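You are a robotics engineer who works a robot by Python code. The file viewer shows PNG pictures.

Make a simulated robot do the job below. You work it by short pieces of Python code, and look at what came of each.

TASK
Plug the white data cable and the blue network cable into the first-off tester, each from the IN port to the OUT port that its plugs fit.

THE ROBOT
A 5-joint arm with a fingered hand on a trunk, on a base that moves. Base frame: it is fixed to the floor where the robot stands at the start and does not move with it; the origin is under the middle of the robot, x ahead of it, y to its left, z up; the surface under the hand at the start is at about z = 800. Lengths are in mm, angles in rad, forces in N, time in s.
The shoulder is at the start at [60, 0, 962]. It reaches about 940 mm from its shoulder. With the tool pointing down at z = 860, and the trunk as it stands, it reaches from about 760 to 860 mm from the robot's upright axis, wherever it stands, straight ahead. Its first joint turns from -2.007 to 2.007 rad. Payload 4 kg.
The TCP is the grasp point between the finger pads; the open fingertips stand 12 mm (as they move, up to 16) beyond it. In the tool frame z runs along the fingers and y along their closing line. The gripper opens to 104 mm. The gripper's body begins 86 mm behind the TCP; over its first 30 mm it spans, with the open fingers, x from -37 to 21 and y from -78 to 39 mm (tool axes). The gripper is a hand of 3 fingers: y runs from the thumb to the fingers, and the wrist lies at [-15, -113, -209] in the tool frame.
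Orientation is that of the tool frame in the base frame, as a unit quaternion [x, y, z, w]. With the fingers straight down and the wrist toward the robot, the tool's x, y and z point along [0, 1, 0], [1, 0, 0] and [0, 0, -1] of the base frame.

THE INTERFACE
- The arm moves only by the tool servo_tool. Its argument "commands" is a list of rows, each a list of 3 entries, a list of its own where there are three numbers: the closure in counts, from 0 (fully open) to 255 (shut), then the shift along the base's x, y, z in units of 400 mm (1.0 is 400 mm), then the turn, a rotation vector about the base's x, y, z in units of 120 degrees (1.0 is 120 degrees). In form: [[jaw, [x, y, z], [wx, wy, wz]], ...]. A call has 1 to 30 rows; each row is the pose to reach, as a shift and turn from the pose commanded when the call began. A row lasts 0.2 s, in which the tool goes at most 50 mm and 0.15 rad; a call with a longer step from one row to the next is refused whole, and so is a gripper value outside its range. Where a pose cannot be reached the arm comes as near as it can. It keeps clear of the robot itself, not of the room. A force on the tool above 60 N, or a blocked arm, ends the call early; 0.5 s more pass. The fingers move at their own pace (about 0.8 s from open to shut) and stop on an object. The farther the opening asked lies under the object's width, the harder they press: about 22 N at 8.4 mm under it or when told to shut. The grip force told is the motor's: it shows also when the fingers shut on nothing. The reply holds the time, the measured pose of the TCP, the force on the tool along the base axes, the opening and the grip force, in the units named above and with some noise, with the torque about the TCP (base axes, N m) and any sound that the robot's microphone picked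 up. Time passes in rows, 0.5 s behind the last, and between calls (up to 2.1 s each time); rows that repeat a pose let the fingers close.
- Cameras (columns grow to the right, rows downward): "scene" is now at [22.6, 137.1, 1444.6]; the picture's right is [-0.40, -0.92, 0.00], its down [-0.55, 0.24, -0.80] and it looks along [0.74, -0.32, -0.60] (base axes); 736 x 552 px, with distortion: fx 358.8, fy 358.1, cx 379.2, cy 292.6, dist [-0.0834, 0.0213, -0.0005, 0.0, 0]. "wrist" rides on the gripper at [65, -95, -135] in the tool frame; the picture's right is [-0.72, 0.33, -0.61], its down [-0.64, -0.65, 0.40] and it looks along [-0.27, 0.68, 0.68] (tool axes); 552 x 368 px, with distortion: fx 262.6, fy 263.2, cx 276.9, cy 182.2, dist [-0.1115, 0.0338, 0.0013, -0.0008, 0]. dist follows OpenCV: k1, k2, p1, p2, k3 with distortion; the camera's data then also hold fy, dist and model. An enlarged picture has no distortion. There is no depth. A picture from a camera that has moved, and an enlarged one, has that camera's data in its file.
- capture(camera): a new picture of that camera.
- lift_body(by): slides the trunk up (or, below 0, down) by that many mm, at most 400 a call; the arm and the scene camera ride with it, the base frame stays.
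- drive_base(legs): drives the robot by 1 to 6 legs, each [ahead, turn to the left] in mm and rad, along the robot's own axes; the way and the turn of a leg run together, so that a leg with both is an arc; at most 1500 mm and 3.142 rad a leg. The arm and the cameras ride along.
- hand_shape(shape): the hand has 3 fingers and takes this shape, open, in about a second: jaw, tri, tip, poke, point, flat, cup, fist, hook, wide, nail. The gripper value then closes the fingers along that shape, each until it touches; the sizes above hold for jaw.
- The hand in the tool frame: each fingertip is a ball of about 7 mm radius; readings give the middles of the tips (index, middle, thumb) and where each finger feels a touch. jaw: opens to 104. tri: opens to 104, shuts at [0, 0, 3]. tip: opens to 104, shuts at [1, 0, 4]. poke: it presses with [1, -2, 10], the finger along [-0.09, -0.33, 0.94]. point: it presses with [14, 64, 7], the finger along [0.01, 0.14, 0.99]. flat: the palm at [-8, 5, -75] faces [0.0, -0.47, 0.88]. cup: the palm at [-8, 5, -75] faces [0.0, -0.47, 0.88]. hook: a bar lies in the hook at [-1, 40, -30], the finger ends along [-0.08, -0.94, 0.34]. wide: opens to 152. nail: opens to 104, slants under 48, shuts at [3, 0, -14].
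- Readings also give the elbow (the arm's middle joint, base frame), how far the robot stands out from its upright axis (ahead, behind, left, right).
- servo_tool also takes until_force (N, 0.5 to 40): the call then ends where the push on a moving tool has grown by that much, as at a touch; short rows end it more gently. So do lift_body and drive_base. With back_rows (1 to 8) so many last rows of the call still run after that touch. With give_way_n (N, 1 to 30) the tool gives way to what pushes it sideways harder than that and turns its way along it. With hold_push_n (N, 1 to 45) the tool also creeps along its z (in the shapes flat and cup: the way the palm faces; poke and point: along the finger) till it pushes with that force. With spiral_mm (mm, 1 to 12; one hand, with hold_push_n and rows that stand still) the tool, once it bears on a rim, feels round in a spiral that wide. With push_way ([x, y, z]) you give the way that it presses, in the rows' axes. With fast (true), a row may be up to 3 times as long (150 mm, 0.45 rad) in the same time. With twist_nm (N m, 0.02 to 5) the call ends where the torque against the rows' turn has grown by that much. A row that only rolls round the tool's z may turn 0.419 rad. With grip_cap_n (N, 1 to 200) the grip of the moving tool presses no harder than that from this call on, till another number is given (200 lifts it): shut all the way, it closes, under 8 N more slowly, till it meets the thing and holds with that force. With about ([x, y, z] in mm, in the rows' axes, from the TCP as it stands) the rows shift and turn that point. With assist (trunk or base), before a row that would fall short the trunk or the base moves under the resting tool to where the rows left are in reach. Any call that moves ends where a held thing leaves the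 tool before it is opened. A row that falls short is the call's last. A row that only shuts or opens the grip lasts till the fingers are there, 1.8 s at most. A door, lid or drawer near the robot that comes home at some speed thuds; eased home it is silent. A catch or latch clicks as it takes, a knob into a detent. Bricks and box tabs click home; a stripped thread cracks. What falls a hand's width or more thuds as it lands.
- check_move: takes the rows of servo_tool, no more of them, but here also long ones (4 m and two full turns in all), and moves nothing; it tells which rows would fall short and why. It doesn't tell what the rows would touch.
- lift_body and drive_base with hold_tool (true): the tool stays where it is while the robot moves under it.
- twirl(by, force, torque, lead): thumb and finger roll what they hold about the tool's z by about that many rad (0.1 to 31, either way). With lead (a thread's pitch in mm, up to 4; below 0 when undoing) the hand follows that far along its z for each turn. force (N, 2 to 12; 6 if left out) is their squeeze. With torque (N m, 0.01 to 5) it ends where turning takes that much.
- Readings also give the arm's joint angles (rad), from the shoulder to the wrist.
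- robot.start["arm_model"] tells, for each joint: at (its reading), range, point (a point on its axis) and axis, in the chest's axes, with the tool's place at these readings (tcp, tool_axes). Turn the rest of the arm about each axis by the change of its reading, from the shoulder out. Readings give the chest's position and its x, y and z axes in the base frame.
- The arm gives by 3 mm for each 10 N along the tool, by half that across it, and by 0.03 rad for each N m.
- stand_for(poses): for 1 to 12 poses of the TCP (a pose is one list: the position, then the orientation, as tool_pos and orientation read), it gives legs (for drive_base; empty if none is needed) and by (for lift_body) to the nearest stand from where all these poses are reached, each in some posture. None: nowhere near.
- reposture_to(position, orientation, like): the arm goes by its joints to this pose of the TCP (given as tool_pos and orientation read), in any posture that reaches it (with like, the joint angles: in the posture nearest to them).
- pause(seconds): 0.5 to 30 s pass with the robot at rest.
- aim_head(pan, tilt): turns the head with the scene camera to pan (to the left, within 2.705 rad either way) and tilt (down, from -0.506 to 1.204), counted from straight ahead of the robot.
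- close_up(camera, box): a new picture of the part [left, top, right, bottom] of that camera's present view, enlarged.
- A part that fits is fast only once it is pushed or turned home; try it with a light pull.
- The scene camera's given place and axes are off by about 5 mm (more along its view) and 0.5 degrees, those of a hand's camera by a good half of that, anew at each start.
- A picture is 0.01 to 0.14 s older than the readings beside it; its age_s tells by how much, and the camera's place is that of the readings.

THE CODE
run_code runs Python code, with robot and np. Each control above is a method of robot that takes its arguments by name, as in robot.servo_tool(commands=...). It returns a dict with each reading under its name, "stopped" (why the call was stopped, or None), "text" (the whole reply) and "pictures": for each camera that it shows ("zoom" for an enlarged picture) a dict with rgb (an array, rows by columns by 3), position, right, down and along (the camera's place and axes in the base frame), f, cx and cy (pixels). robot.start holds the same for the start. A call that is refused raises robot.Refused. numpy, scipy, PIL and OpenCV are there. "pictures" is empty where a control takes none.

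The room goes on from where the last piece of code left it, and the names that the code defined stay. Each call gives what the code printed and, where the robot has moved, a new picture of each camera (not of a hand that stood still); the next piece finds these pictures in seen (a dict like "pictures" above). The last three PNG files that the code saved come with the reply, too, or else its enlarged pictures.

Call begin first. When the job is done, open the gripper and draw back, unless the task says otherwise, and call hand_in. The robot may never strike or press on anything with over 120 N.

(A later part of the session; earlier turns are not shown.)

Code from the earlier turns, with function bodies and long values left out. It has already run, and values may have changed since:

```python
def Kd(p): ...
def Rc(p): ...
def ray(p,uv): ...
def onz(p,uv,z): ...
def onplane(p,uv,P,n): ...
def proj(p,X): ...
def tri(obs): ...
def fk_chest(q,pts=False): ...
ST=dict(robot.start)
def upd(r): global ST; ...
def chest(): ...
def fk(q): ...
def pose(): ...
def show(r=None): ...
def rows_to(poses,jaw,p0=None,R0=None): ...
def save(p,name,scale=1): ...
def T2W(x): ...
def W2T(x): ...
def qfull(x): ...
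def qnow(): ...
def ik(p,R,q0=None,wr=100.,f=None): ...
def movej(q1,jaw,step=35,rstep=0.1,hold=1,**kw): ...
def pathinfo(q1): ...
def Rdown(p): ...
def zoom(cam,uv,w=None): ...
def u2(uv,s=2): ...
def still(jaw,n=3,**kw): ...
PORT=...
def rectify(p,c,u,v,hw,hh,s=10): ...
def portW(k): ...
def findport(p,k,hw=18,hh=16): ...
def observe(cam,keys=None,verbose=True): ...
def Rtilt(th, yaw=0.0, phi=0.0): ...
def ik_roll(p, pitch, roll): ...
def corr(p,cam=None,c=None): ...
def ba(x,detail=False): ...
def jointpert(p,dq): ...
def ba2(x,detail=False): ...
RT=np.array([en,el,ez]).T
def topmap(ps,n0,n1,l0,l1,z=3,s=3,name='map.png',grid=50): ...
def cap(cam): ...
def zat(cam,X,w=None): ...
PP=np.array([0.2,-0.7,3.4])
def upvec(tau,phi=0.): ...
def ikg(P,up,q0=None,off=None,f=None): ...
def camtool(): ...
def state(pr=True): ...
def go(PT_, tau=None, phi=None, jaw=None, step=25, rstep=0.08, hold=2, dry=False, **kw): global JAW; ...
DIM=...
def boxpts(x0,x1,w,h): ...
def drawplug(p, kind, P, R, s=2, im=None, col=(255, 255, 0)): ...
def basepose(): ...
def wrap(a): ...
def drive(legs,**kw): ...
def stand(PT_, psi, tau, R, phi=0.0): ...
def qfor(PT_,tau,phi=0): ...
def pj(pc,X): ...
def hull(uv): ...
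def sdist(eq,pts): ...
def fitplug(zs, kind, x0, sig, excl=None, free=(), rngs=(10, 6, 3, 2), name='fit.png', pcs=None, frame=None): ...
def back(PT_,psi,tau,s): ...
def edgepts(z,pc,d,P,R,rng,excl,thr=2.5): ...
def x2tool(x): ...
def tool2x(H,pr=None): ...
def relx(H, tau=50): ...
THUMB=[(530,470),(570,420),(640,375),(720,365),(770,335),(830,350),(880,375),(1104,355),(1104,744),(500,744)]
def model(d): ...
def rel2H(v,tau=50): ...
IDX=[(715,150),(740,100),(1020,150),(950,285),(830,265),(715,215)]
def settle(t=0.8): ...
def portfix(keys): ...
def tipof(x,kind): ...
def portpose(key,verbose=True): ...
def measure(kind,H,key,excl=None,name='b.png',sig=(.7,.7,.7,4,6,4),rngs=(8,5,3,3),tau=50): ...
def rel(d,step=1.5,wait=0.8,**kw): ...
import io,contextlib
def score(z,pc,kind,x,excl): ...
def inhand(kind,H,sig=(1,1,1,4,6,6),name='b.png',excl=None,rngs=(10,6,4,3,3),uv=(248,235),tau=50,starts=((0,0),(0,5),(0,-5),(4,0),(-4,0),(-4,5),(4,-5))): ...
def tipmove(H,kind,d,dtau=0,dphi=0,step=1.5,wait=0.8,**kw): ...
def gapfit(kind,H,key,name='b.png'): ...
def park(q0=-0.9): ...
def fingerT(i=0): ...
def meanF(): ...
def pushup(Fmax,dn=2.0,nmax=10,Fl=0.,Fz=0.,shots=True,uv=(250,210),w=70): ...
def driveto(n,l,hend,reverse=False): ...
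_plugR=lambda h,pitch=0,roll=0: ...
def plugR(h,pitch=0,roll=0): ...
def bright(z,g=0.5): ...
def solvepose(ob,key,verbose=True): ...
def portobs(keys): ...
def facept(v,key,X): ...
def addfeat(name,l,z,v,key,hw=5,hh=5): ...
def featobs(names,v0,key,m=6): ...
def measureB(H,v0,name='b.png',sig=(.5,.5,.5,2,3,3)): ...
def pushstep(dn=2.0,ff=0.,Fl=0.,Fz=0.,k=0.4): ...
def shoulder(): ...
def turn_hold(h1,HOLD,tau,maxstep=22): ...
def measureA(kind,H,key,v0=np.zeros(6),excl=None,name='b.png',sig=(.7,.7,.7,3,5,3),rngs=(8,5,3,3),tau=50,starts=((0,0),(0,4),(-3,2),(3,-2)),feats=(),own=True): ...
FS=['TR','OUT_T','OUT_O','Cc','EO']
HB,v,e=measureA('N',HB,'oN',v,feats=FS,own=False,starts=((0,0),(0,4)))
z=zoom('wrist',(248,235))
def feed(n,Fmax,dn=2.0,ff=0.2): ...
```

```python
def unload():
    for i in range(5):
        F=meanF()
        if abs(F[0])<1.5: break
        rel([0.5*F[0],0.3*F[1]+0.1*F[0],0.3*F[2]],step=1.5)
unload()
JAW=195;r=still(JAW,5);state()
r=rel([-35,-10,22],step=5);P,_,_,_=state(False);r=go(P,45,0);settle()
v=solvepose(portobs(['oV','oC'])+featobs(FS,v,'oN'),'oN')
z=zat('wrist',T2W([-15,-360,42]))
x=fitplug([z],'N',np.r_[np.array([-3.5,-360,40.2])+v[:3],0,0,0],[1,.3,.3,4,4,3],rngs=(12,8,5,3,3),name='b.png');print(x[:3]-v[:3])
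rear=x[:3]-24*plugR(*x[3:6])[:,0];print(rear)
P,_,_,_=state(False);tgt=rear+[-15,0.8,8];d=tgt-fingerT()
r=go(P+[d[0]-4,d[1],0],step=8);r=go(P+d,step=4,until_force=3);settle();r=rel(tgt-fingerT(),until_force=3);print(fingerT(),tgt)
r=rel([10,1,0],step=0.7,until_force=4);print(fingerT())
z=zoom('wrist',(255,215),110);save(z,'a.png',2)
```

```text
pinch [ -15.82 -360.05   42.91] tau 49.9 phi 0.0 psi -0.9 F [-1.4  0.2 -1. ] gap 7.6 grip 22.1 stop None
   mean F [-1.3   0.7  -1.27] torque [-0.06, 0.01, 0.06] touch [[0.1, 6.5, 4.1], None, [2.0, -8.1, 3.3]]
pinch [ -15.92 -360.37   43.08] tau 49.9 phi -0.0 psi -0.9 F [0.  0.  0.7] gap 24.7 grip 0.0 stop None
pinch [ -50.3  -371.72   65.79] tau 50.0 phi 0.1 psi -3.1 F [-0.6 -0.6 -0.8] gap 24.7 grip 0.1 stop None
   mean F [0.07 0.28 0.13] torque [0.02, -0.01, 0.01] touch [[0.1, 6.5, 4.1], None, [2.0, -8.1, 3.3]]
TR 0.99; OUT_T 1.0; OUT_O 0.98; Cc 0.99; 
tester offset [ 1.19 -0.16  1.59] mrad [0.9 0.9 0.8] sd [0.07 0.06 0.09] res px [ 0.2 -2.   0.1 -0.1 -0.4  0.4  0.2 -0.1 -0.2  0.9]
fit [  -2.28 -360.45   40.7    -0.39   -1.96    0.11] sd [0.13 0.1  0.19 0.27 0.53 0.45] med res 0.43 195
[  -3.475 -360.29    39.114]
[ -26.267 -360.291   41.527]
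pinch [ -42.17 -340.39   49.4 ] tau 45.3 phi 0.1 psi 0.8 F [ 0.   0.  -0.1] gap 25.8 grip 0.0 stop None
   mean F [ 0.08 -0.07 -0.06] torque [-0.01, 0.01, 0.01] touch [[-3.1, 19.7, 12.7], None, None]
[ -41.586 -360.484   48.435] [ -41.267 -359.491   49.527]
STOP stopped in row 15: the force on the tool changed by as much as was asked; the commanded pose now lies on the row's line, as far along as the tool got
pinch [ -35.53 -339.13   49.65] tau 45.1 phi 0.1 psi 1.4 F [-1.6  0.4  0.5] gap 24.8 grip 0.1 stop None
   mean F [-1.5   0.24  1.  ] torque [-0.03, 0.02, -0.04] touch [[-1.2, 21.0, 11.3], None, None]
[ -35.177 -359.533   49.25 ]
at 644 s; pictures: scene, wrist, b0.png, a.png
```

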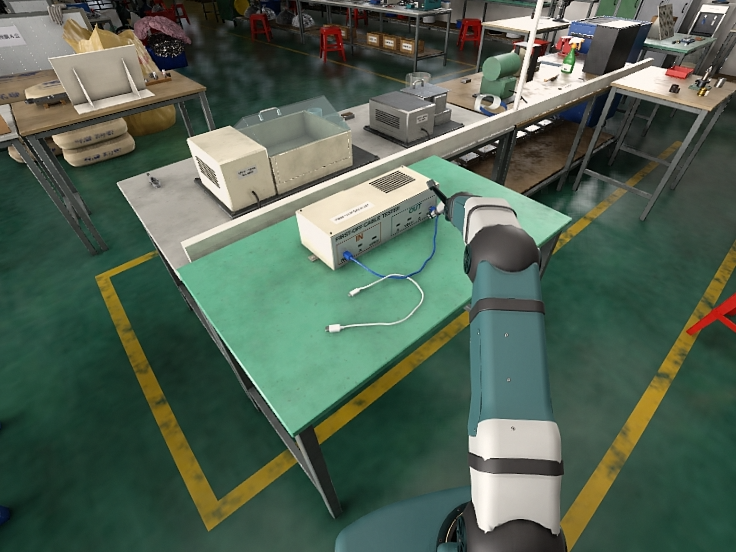

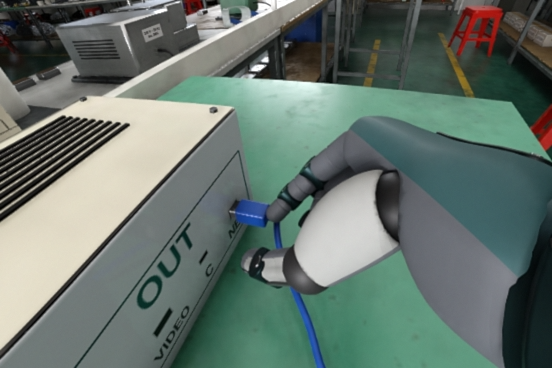

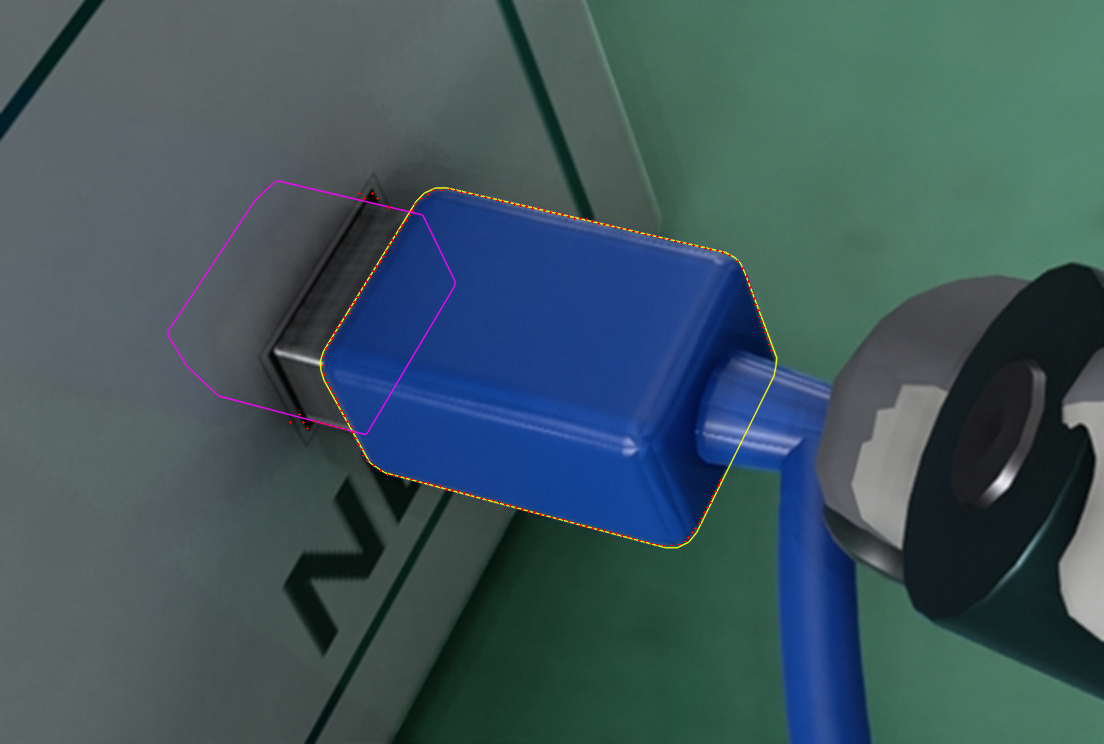

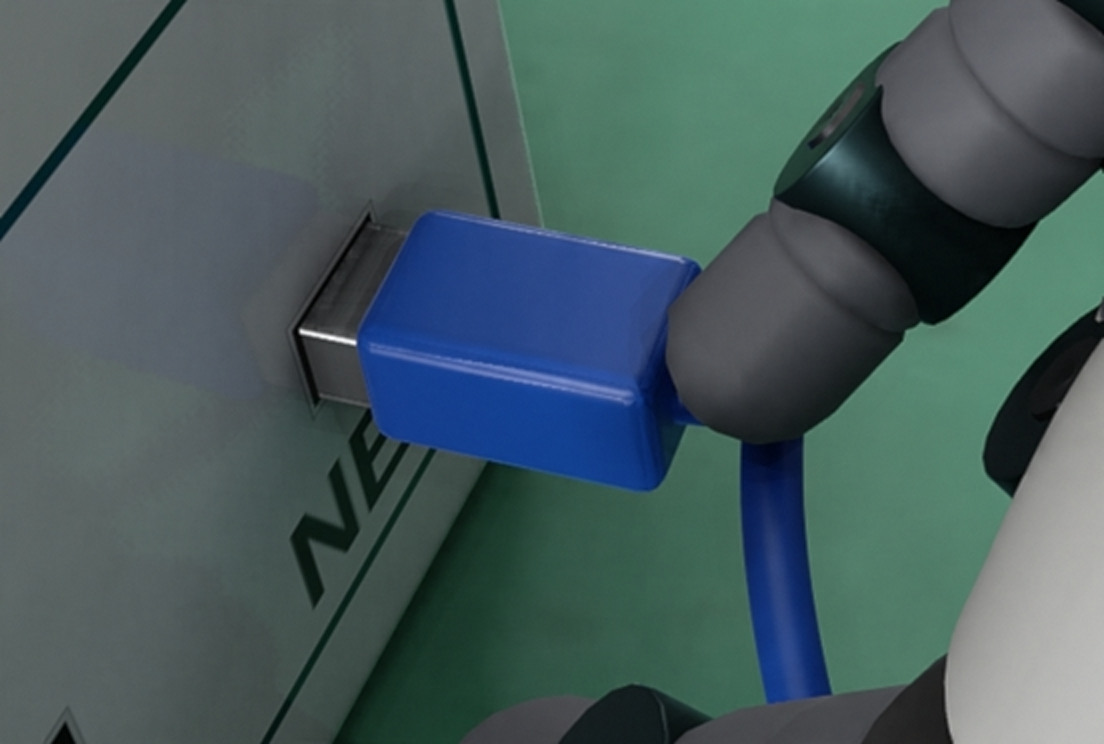

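```python
def seat(Fmax=20,n=10,uv=(250,210),after=1):
    ims=[];k=None
    for i in range(n):
        r=pushstep(2.0,ff=0.3,k=0.5);ims.append(zoom('wrist',uv,70)['rgb'])
        if 'heard' in r and k is None: k=i
        if (k is not None and i>=k+after) or meanF()[0]<-Fmax: break
    ims=ims[-6:]
    while len(ims)%2: ims.append(ims[0]*0)
    save(np.vstack([np.hstack(ims[i:i+2]) for i in range(0,len(ims),2)]),'a.png')
seat()
```

```text
pinch [ -35.67 -338.6    50.86] tau 45.1 phi -0.2 psi 1.4 F [-4.4 -0.3  0.8] gap 23.0 grip 0.0 stop None
   mean F [-4.26  0.65  0.77] torque [0.01, 0.05, -0.1] touch [[2.0, 21.3, 11.6], None, None]
pinch [ -35.36 -338.94   50.82] tau 45.1 phi -0.1 psi 1.5 F [-8.   0.5  0.9] gap 23.9 grip 0.2 stop None
   mean F [-7.78 -0.52  1.29] torque [-0.01, 0.05, -0.18] touch [[2.0, 21.2, 12.2], None, None]
pinch [ -35.3  -338.64   51.85] tau 45.0 phi -0.1 psi 1.5 F [-10.7   0.5   1.4] gap 23.3 grip 0.0 stop None
   mean F [-11.11  -0.07   1.56] torque [0.04, 0.09, -0.25] touch [[1.0, 21.7, 12.5], None, None]
pinch [ -32.5  -338.82   51.21] tau 45.2 phi -0.2 psi 1.5 F [-9.8  0.3  2. ] gap 23.4 grip 0.1 stop None
   mean F [-10.87   0.57   2.04] torque [0.01, 0.05, -0.21] touch [[1.9, 21.7, 12.1], None, None]
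pinch [ -27.49 -337.71   53.98] tau 45.2 phi -0.1 psi 1.7 F [-10.7  -0.2   0.3] gap 23.9 grip 0.0 stop None
   mean F [-10.1    0.12   1.2 ] torque [0.05, 0.12, -0.23] touch [[1.3, 21.1, 11.3], None, None]
   >> heard: snap
pinch [ -26.55 -336.79   53.06] tau 45.3 phi -0.1 psi 1.9 F [-5.4 -0.1  3.3] gap 23.6 grip 0.1 stop None
   mean F [-4.64 -0.58  3.54] torque [-0.05, 0.07, -0.1] touch [[-4.3, 20.0, 11.2], None, None]
at 659 s; pictures: scene, wrist, a.png
```

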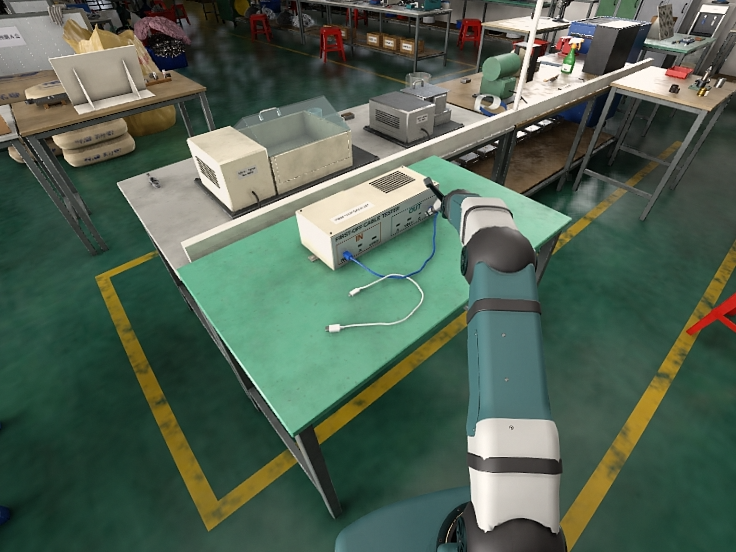

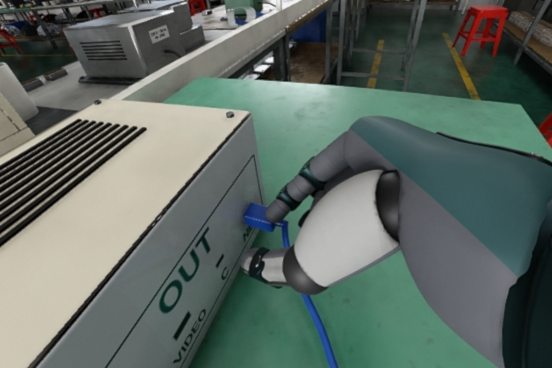

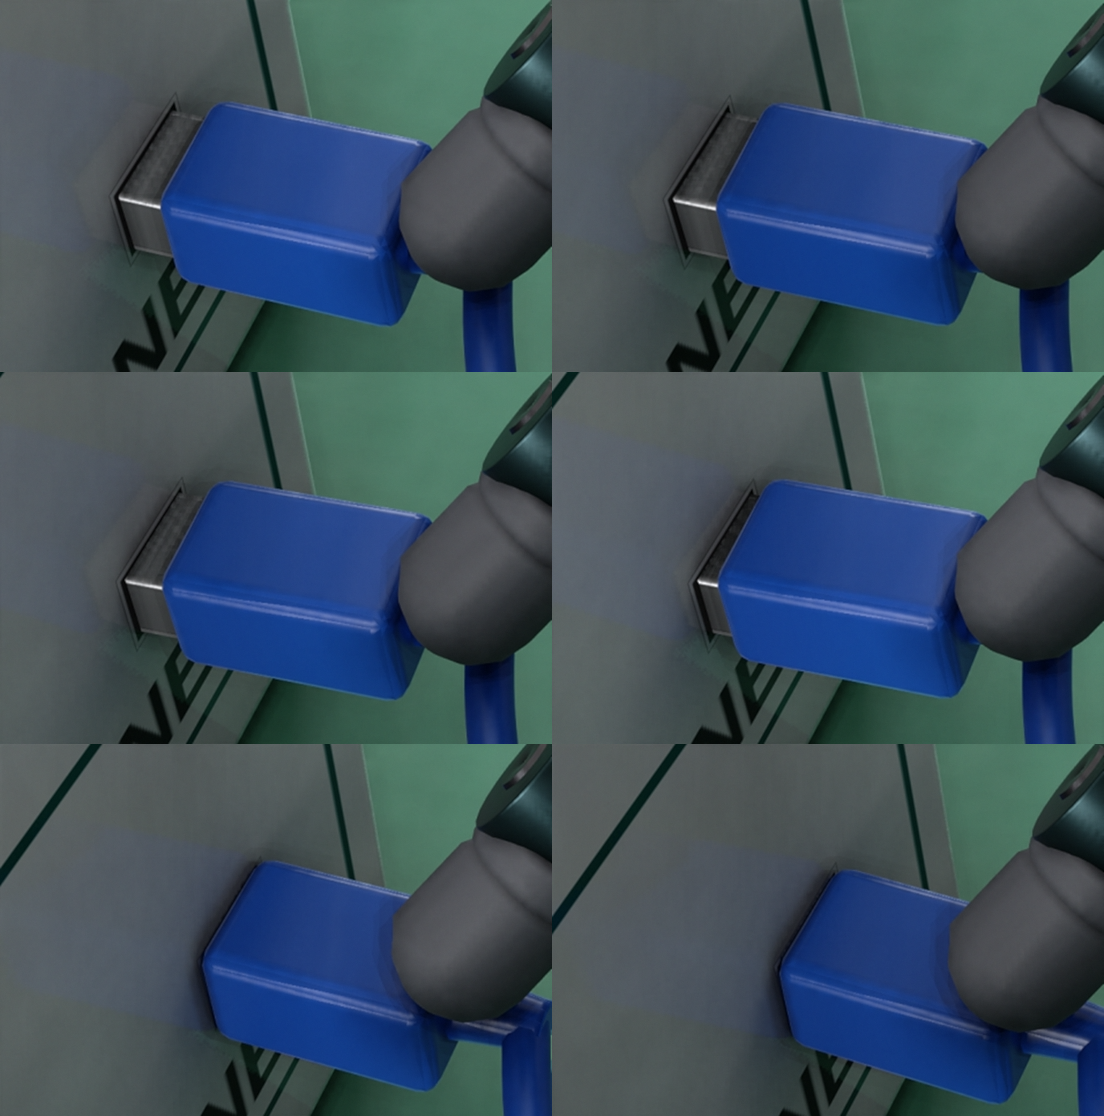

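```python
r=rel([-14,-3,8],step=2);r=rel([-25,0,25],step=5)
r=go([-200,-380,170],45,0,step=25);park(0.75)
r=upd(robot.aim_head(pan=-0.05,tilt=0.85))
zz=zat('scene',T2W([-130,-80,0]),290);im=topmap([zz],-330,20,-400,220,s=1.8)
z1=zat('scene',T2W([-120,40,0]),122);save(z1,'a.png')
```

```text
pinch [ -38.13 -337.47   59.78] tau 44.9 phi 0.1 psi 1.5 F [-0.  -0.1  0.2] gap 22.8 grip 0.0 stop None
   mean F [ 0.17 -0.22  0.05] torque [-0.01, 0.0, -0.03] touch [[-4.3, 20.0, 11.2], None, None]
pinch [ -61.76 -337.12   84.22] tau 44.9 phi 0.2 psi 0.3 F [ 0.5  0.1 -0.6] gap 22.8 grip 0.1 stop None
   mean F [ 0.02 -0.39 -0.28] torque [0.02, 0.0, -0.03] touch [[-4.3, 20.0, 11.2], None, None]
at 671 s; pictures: scene, wrist, map.png, a.png
```

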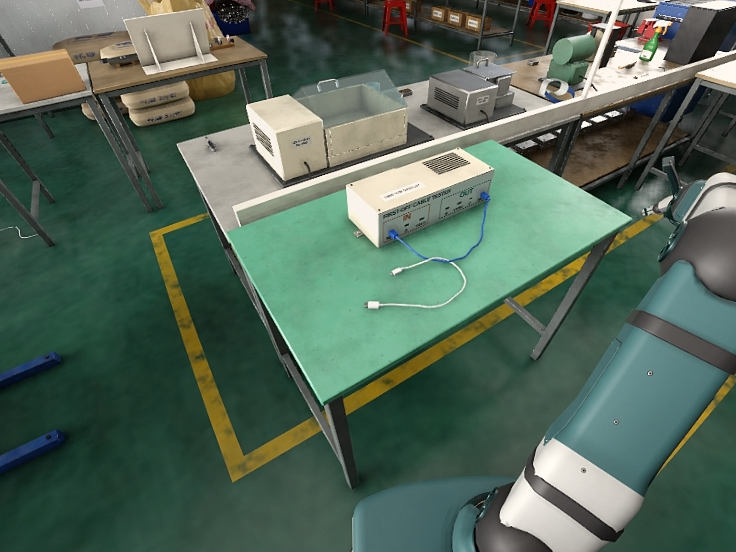

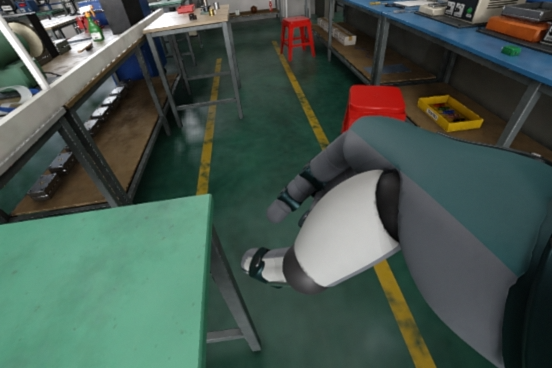

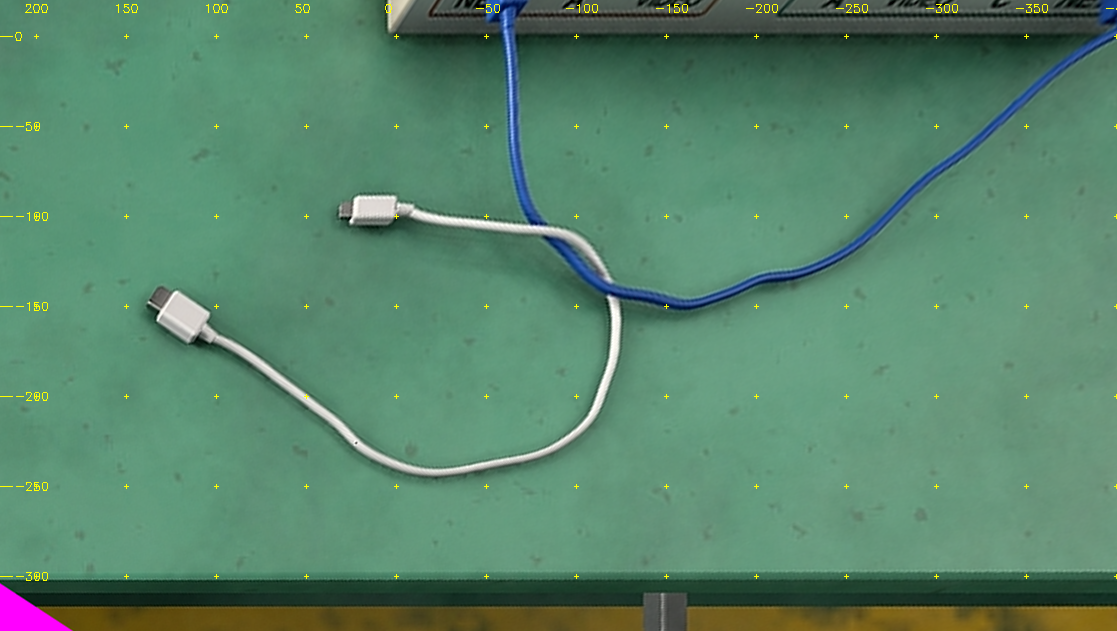

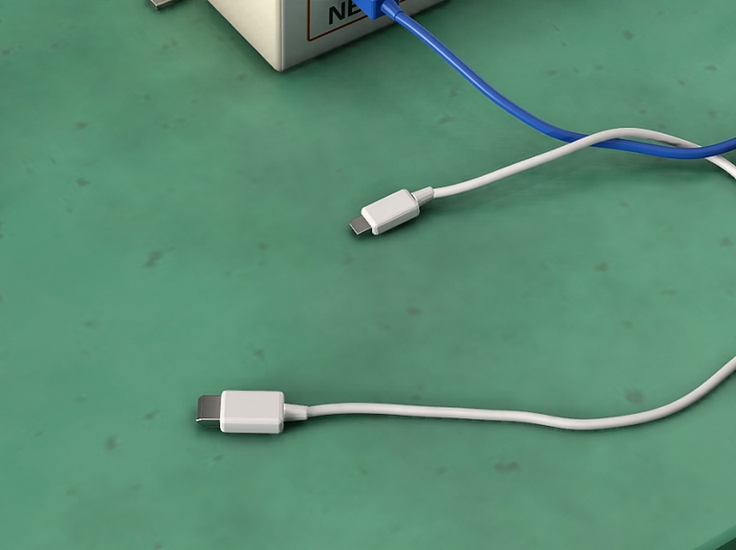

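```python
q1=qfor([-170,-90,150],30);r=movej(q1,JAW)
r=go([-130,-40,85],20,0,step=20);settle();state()
f=cap('wrist')
zc1=zat('wrist',T2W([-97,14,6]));
r=go([-175,55,70],10,0,step=20);settle();state()
za1=zat('wrist',T2W([-155,120,4]));zc2=zat('wrist',T2W([-97,14,6]))
save(zc1,'a.png',2);save(zc2,'b.png',2);save(za1,'c.png',2)
```

```text
pinch [-129.41  -40.11   85.74] tau 20.2 phi -0.1 psi 35.2 F [-0.   0.3  0.6] gap 22.8 grip 0.1 stop None
pinch [-175.48   53.85   69.32] tau 10.0 phi -0.1 psi 54.6 F [0.  0.7 0.7] gap 22.8 grip 0.1 stop None
at 679 s; pictures: scene, wrist, a.png, b.png, c.png
```

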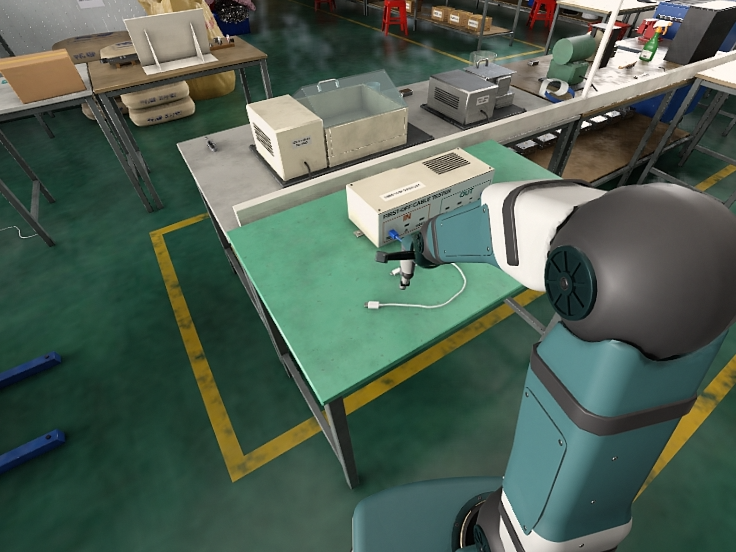

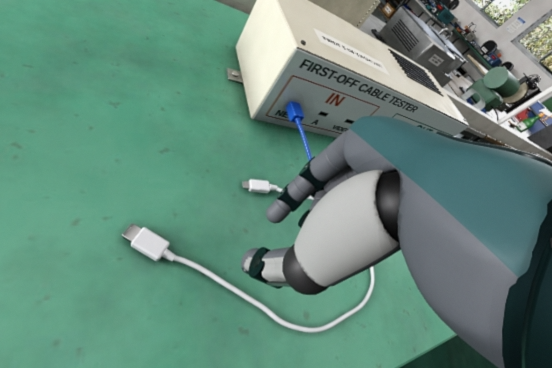

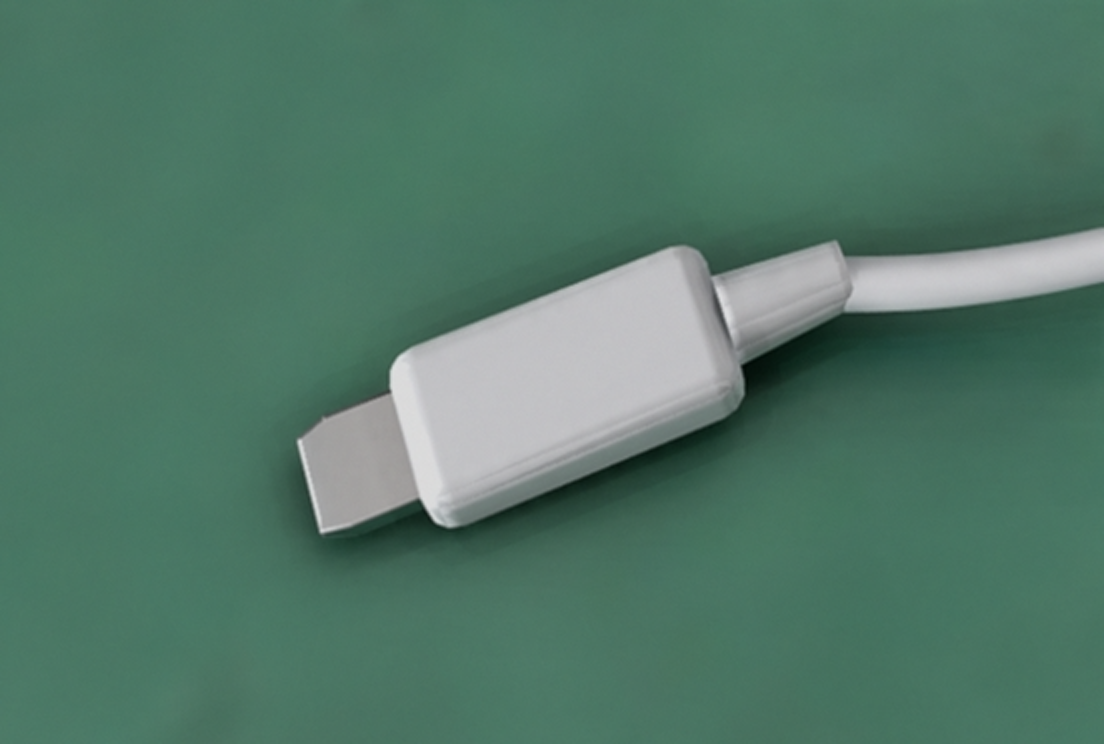

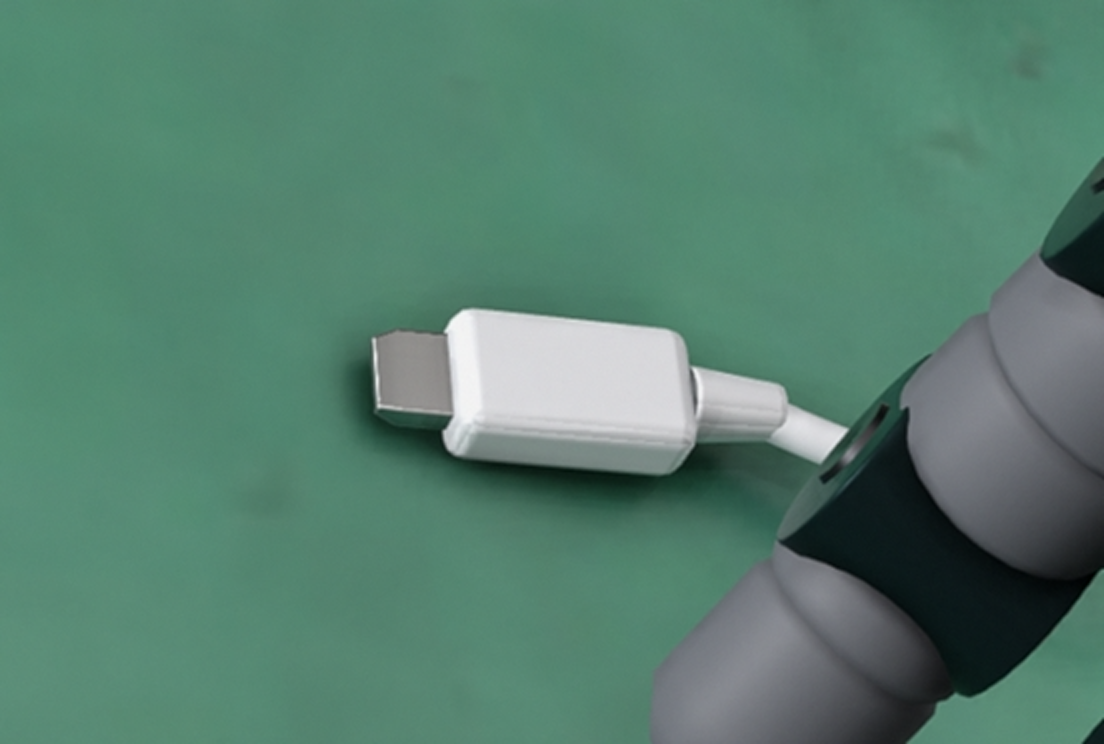

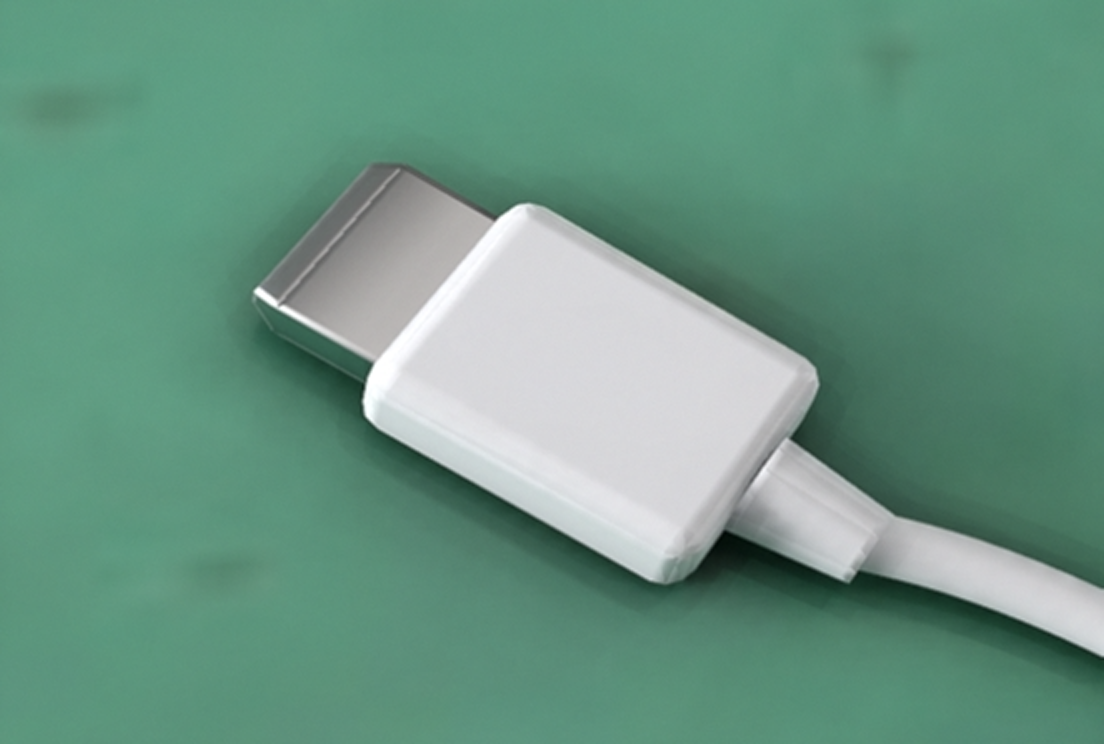

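```python
print(DIM); print(PP)
save(zc1['rgb'],'zc1.png'); save(zc2['rgb'],'zc2.png'); save(za1['rgb'],'za1.png')
```

```text
{'N': {'L': 24, 'W': 15, 'H': 13, 'l': 13.3, 'w': 12, 'h': 8.1, 'r': 1.7, 'c': 2, 't': 2, 'rc': 0.3, 'ty': 0.5}, 'A': {'L': 24, 'W': 16, 'H': 8, 'l': 9, 'w': 12, 'h': 4.5, 'r': 1.3, 'c': 1.2, 't': 0.7, 'rc': 0.5, 'ty': 0.6}, 'C': {'L': 20, 'W': 12, 'H': 6.5, 'l': 6.5, 'w': 8.3, 'h': 2.5, 'r': 1.3, 'c': 1.0, 't': 0.5, 'rc': 0.5, 'ty': 0.6}}
[ 0.2 -0.7  3.4]
at 679 s; pictures: zc1.png, zc2.png, za1.png
```

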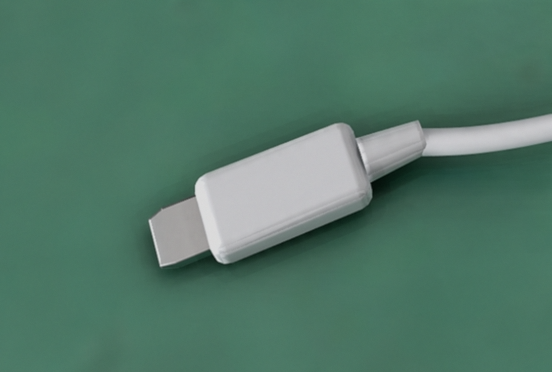

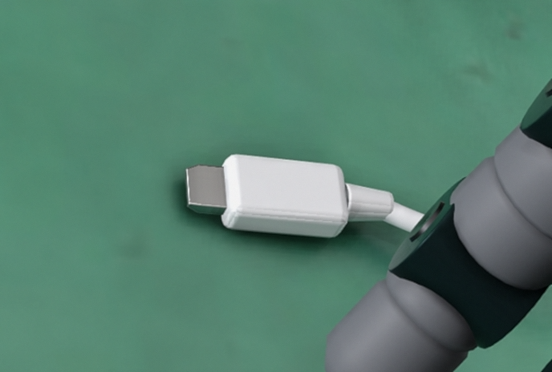

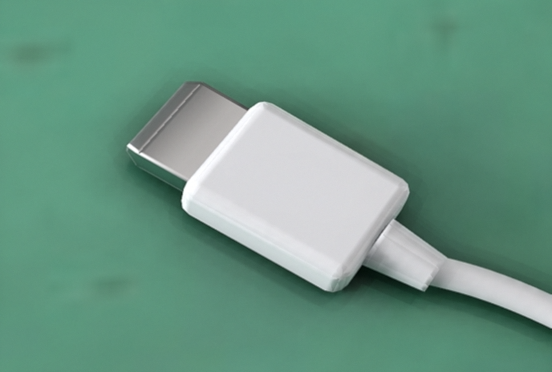

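```python
s=cap('scene');w=cap('wrist');save(s['rgb'],'a.png',1.5);save(w['rgb'],'b.png',2);print(state(),basepose());print(THUMB,IDX,PORT);print(robot.start['arm_model'])
```

```text
pinch [-175.48   53.85   69.32] tau 10.0 phi -0.1 psi 54.6 F [0.  0.7 0.7] gap 22.8 grip 0.1 stop None
(array([-175.477,   53.854,   69.32 ]), np.float64(10.026508392711346), np.float64(-0.13358251314263184), np.float64(54.64004428491121)) (array([-698.949,  253.293]), np.float64(-30.174987942129313))
[(530, 470), (570, 420), (640, 375), (720, 365), (770, 335), (830, 350), (880, 375), (1104, 355), (1104, 744), (500, 744)] [(715, 150), (740, 100), (1020, 150), (950, 285), (830, 265), (715, 215)] {'iN': (-35, 40.3, 12.5, 8.8), 'iA': (-85, 40.3, 12.8, 5.3), 'iV': (-135, 40.3, 14.8, 5.3), 'oA': (-225, 40.3, 12.8, 5.3), 'oV': (-270, 40.3, 14.8, 5.3), 'oC': (-315, 40.3, 9.2, 3.3), 'oN': (-360, 40.3, 12.5, 8.8)}
{'at': [0.5805, 0.36181, 0.0, 1.41965, 0.0, 0.71436, 0.01588], 'range': [[-1.95477, 1.95477], [-0.31416, 2.70526], [0.0, 0.0], [0.03491, 2.56563], [0.0, 0.0], [-2.00713, 2.00713], [-3.00197, 3.00197]], 'point': [[60.0, 0.0, -99.9], [60.0, 0.0, 0.1], [90.1, -19.8, 95.3], [189.7, -85.0, 304.2], [289.0, -150.2, 317.0], [486.2, -279.5, 266.6], [521.4, -302.6, 210.7]], 'axis': [[0.0, 0.0, -1.0], [0.5484, 0.8362, 0.0], [0.0, 0.0, 0.0], [0.5484, 0.8362, 0.0], [0.0, 0.0, 0.0], [0.5484, 0.8362, 0.0], [0.5033, -0.33, -0.7986]], 'slides': [False, False, False, False, False, False, False], 'tcp': [589.8, -328.8, 57.5], 'tool_axes': [[0.5589, 0.8292, 0.0095], [0.8292, -0.5589, 0.0], [0.0053, 0.0079, -1.0]]}
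at 679 s; pictures: a.png, b.png
```

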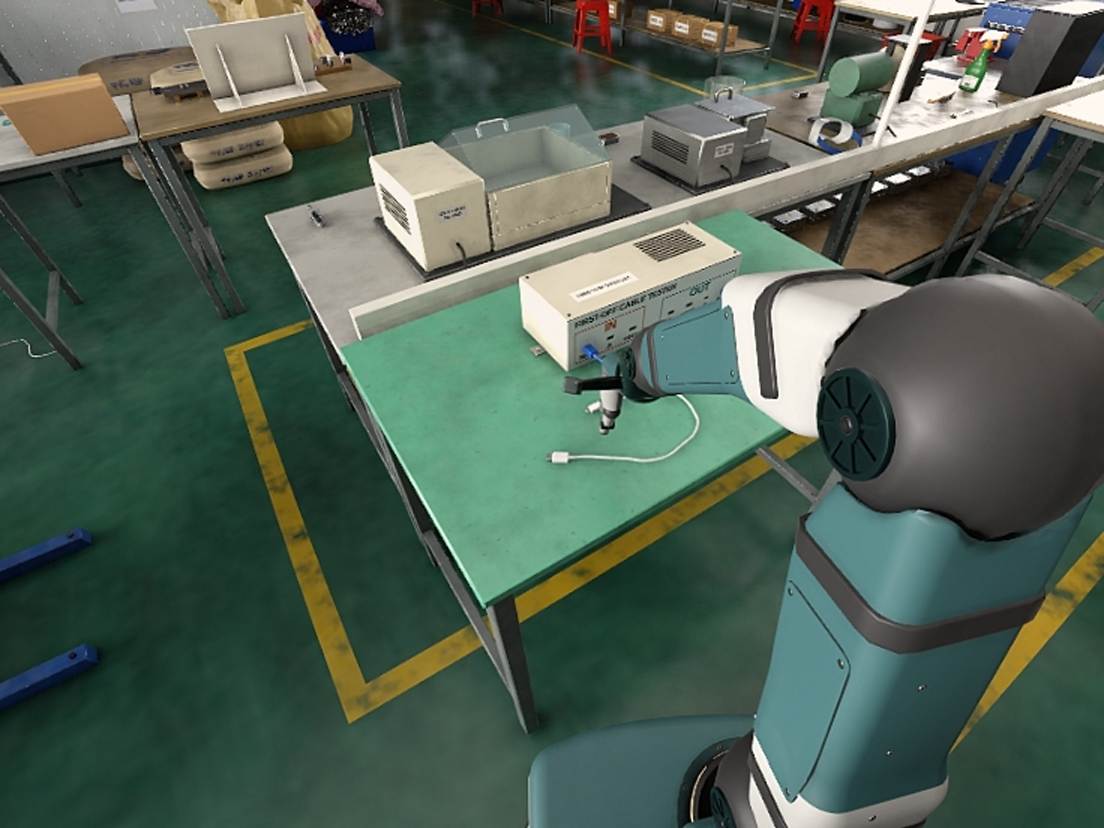

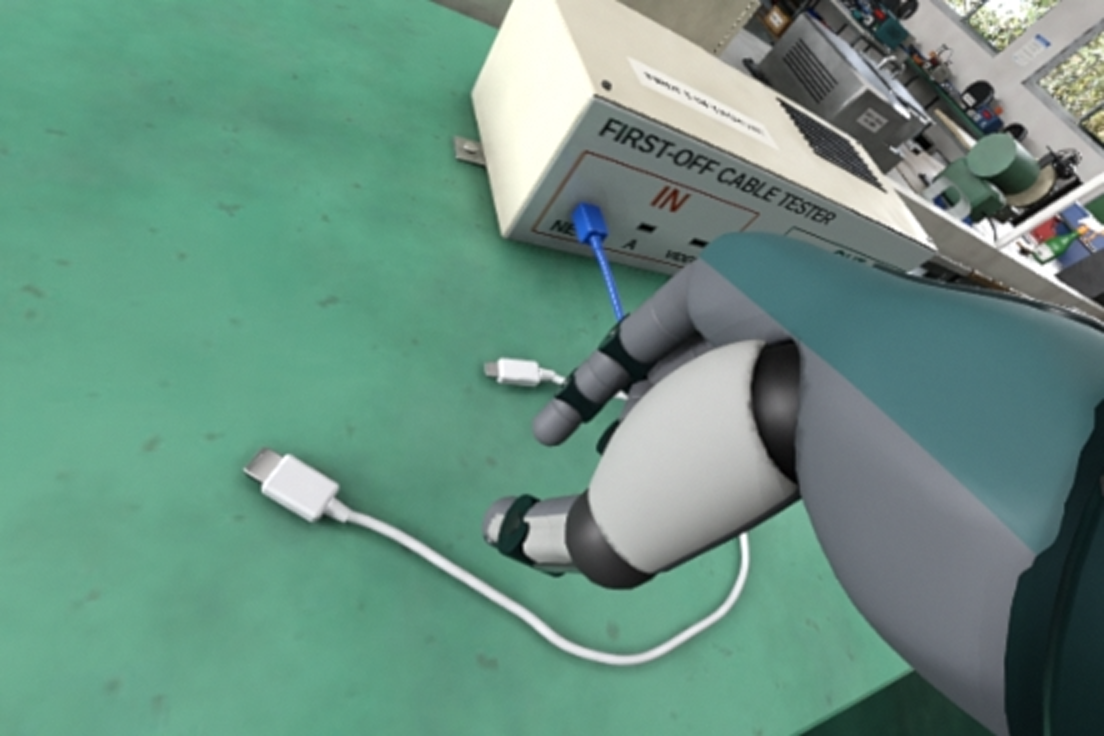

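```python
DIM['C'].update(c=2.0,t=0.2,ty=1.0,r=1.5);DIM['A'].update(c=2.0,t=1.2,ty=0.6,r=1.5)
def guess(z,uvf,uvb,zz):
    a=W2T(onz(corr(z),uvf,T2W([0,0,zz])[2]));b=W2T(onz(corr(z),uvb,T2W([0,0,zz])[2]));d=a-b
    print(a.round(1),b.round(1),np.linalg.norm(d).round(1),np.degrees(np.arctan2(d[1],d[0])).round(1));return a,np.degrees(np.arctan2(d[1],d[0]))
a,h=guess(zc1,(208,213),(358,158),6.5);a2,h2=guess(zc2,(228,183),(345,190),6.5);aa,ha=guess(za1,(226,147),(380,225),8)
xc=fitplug([zc1],'C',[a[0],a[1],3.3,h,0,0],np.array([3,3,0.3,8,5,5]),free=('L','W','H','l','w'),name='a.png',rngs=(12,8,5,3,2))
xa=fitplug([za1],'A',[aa[0],aa[1],4,ha,0,0],np.array([3,3,0.3,8,1,1]),free=('L','W','H','l','w'),name='b.png',rngs=(12,8,5,3,2))
xc2=fitplug([zc2],'C',[a2[0],a2[1],3.3,h2,0,0],np.array([3,3,0.3,8,5,5]),free=('L','W','H','l','w'),name='c.png',rngs=(12,8,5,3,2))
```

```text
[-97.2  24.4   6.5] [-99.1   3.5   6.5] 20.9 84.8
[-97.6  24.5   6.5] [-97.2   1.1   6.5] 23.3 91.1
[-151.5  127.7    8. ] [-163.2  108.8    8. ] 22.2 58.2
fit [-97.42  24.93   3.35  85.07  -5.31  -0.82  22.02  12.63   6.9    6.68   8.45] sd [0.1  0.07 0.3  0.69 2.07 4.45 0.1  0.24 0.62 0.07 0.11] med res 0.36 160
fit [-150.48  128.38    4.     55.24   -0.24   -0.09   24.04   15.87    8.59    7.69   12.5 ] sd [0.11 0.03 0.3  0.18 0.52 0.82 0.06 0.1  0.29 0.05 0.05] med res 0.09 239
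fit [-97.23  23.79   3.35  84.56  -6.78  -2.45  21.84  12.48   6.83   6.37   8.68] sd [0.19 0.2  0.3  1.34 2.11 2.93 0.28 0.18 0.39 0.13 0.16] med res 0.39 117
at 679 s; pictures: a0.png, b0.png, c0.png
```

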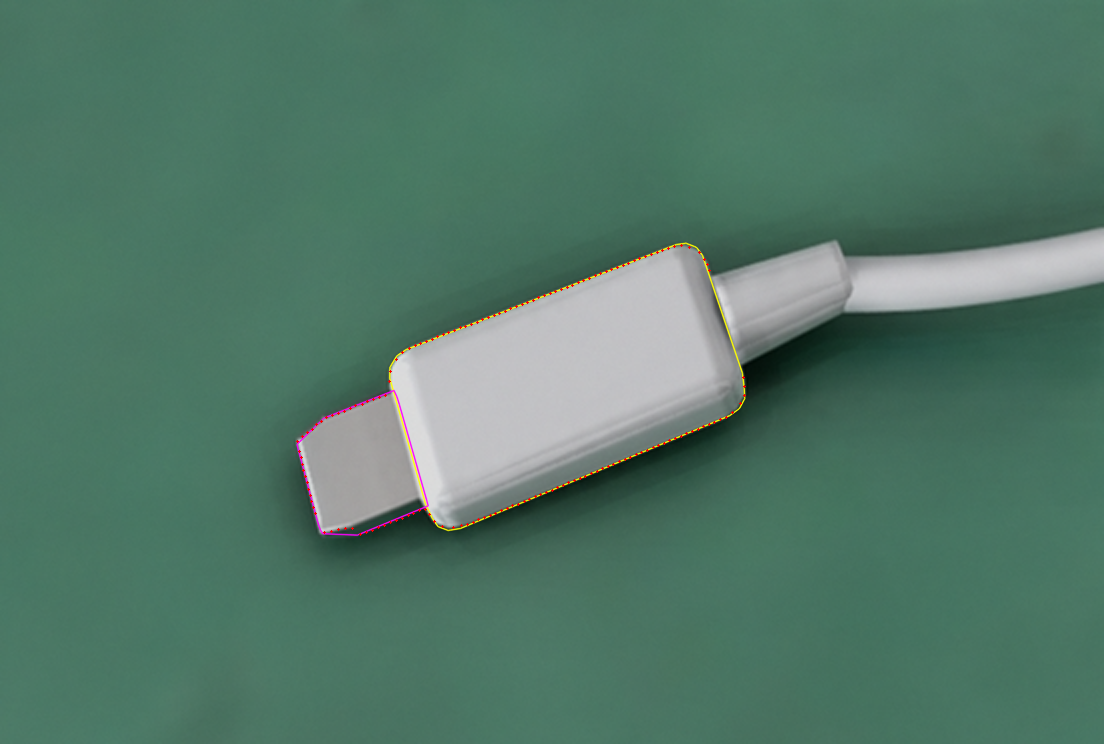

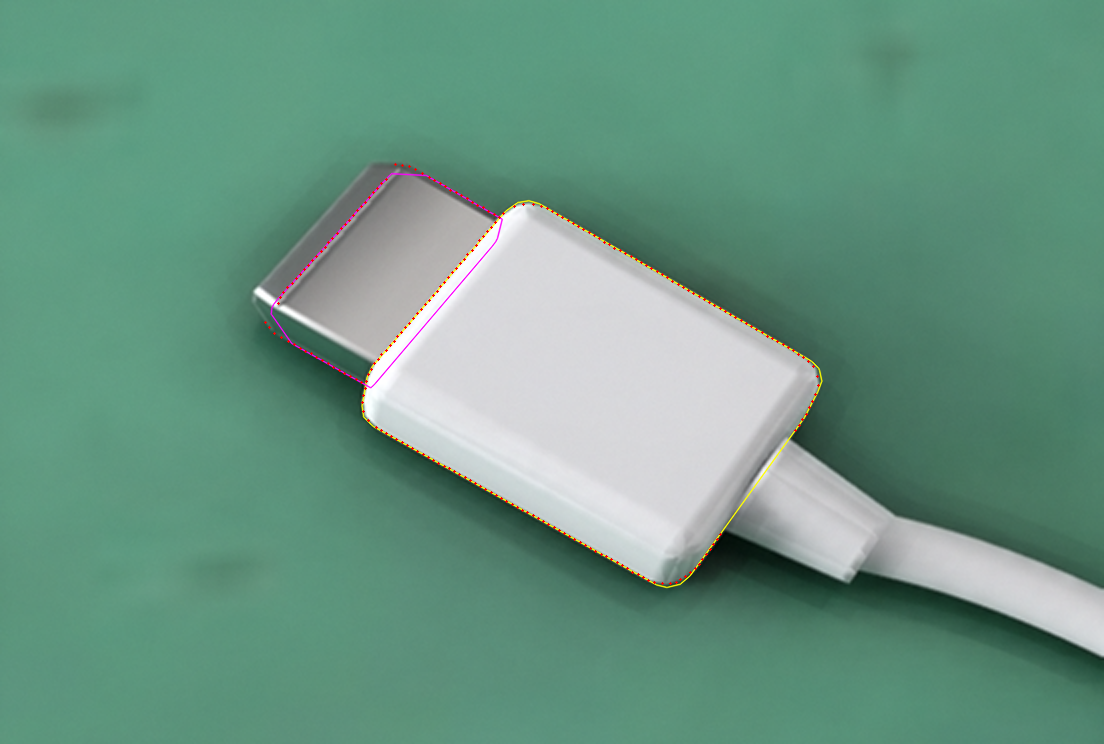

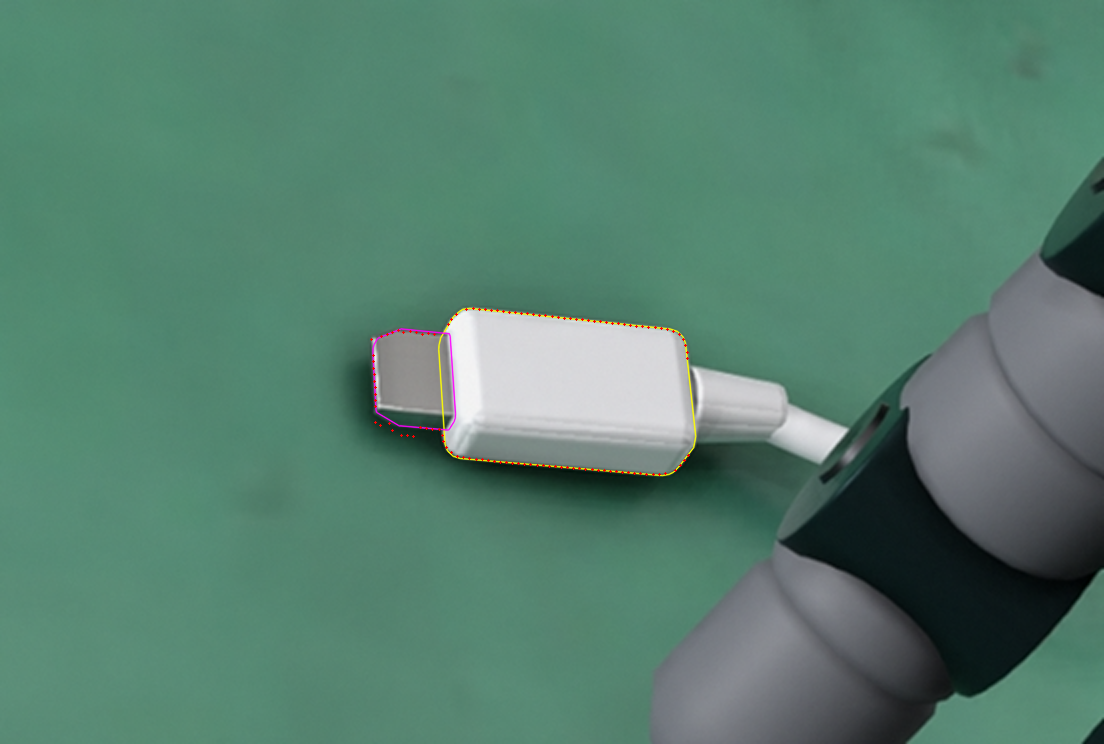

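```python
DIM['C'].update(L=22,W=12.5,H=7,l=6.6,w=8.4,h=2.6)
DIM['A'].update(L=24,W=16,H=8.5,l=9.8,w=12.2,h=4.6)
with contextlib.redirect_stdout(io.StringIO()): xa=fitplug([za1],'A',xa[:6],np.array([3,3,0.3,8,1,1]),free=('L','W','H','l','w'),name='b.png',rngs=(5,3,2))
print(xa.round(2))
def psiof(PT_,tau):
    y=fk(qfor(PT_,tau))[1][:,1]@RT;return np.degrees(np.arctan2(y[0],-y[1]))
G=np.array([-98.5,10,9.5])
for t in (-20,-10,-5,0,5,10,20,30,40,50,60): print(t,round(psiof(G,t),1),round(psiof([-60,-200,9.5],t),1),round(psiof([-25,-315,43],t),1))
from scipy.optimize import brentq
tg=brentq(lambda t:psiof(G,t)-85,-30,30);print(tg)
go(G+[0,0,35],tg,0,step=10);settle();state()
z=zat('wrist',T2W([-98,14,4]));xc=fitplug([z],'C',xc2[:6],np.array([3,3,0.5,8,5,3]),name='a.png',rngs=(14,8,5,3,2));print(ST['fingertips'])
```

```text
[-150.48  128.38    4.02   55.24   -0.22   -0.07   24.04   15.83    8.69    9.18   12.45]
Traceback (most recent call last):
  File "code105", line 8, in <module>
    for t in (-20,-10,-5,0,5,10,20,30,40,50,60): print(t,round(psiof(G,t),1),round(psiof([-60,-200,9.5],t),1),round(psiof([-25,-315,43],t),1))
                                                                                                                    ~~~~~^^^^^^^^^^^^^^^^^
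  File "code105", line 6, in psiof
    y=fk(qfor(PT_,tau))[1][:,1]@RT;return np.degrees(np.arctan2(y[0],-y[1]))
         ~~~~^^^^^^^^^
  File "code29", line 6, in qfor
    q,e=ikg(T2W(PT_),upvec(np.radians(tau),np.radians(phi)),q0);assert e<0.5,e;return q
                                                                       ^^^^^
AssertionError: 2.031561202146971
at 679 s; pictures: b0.png
```

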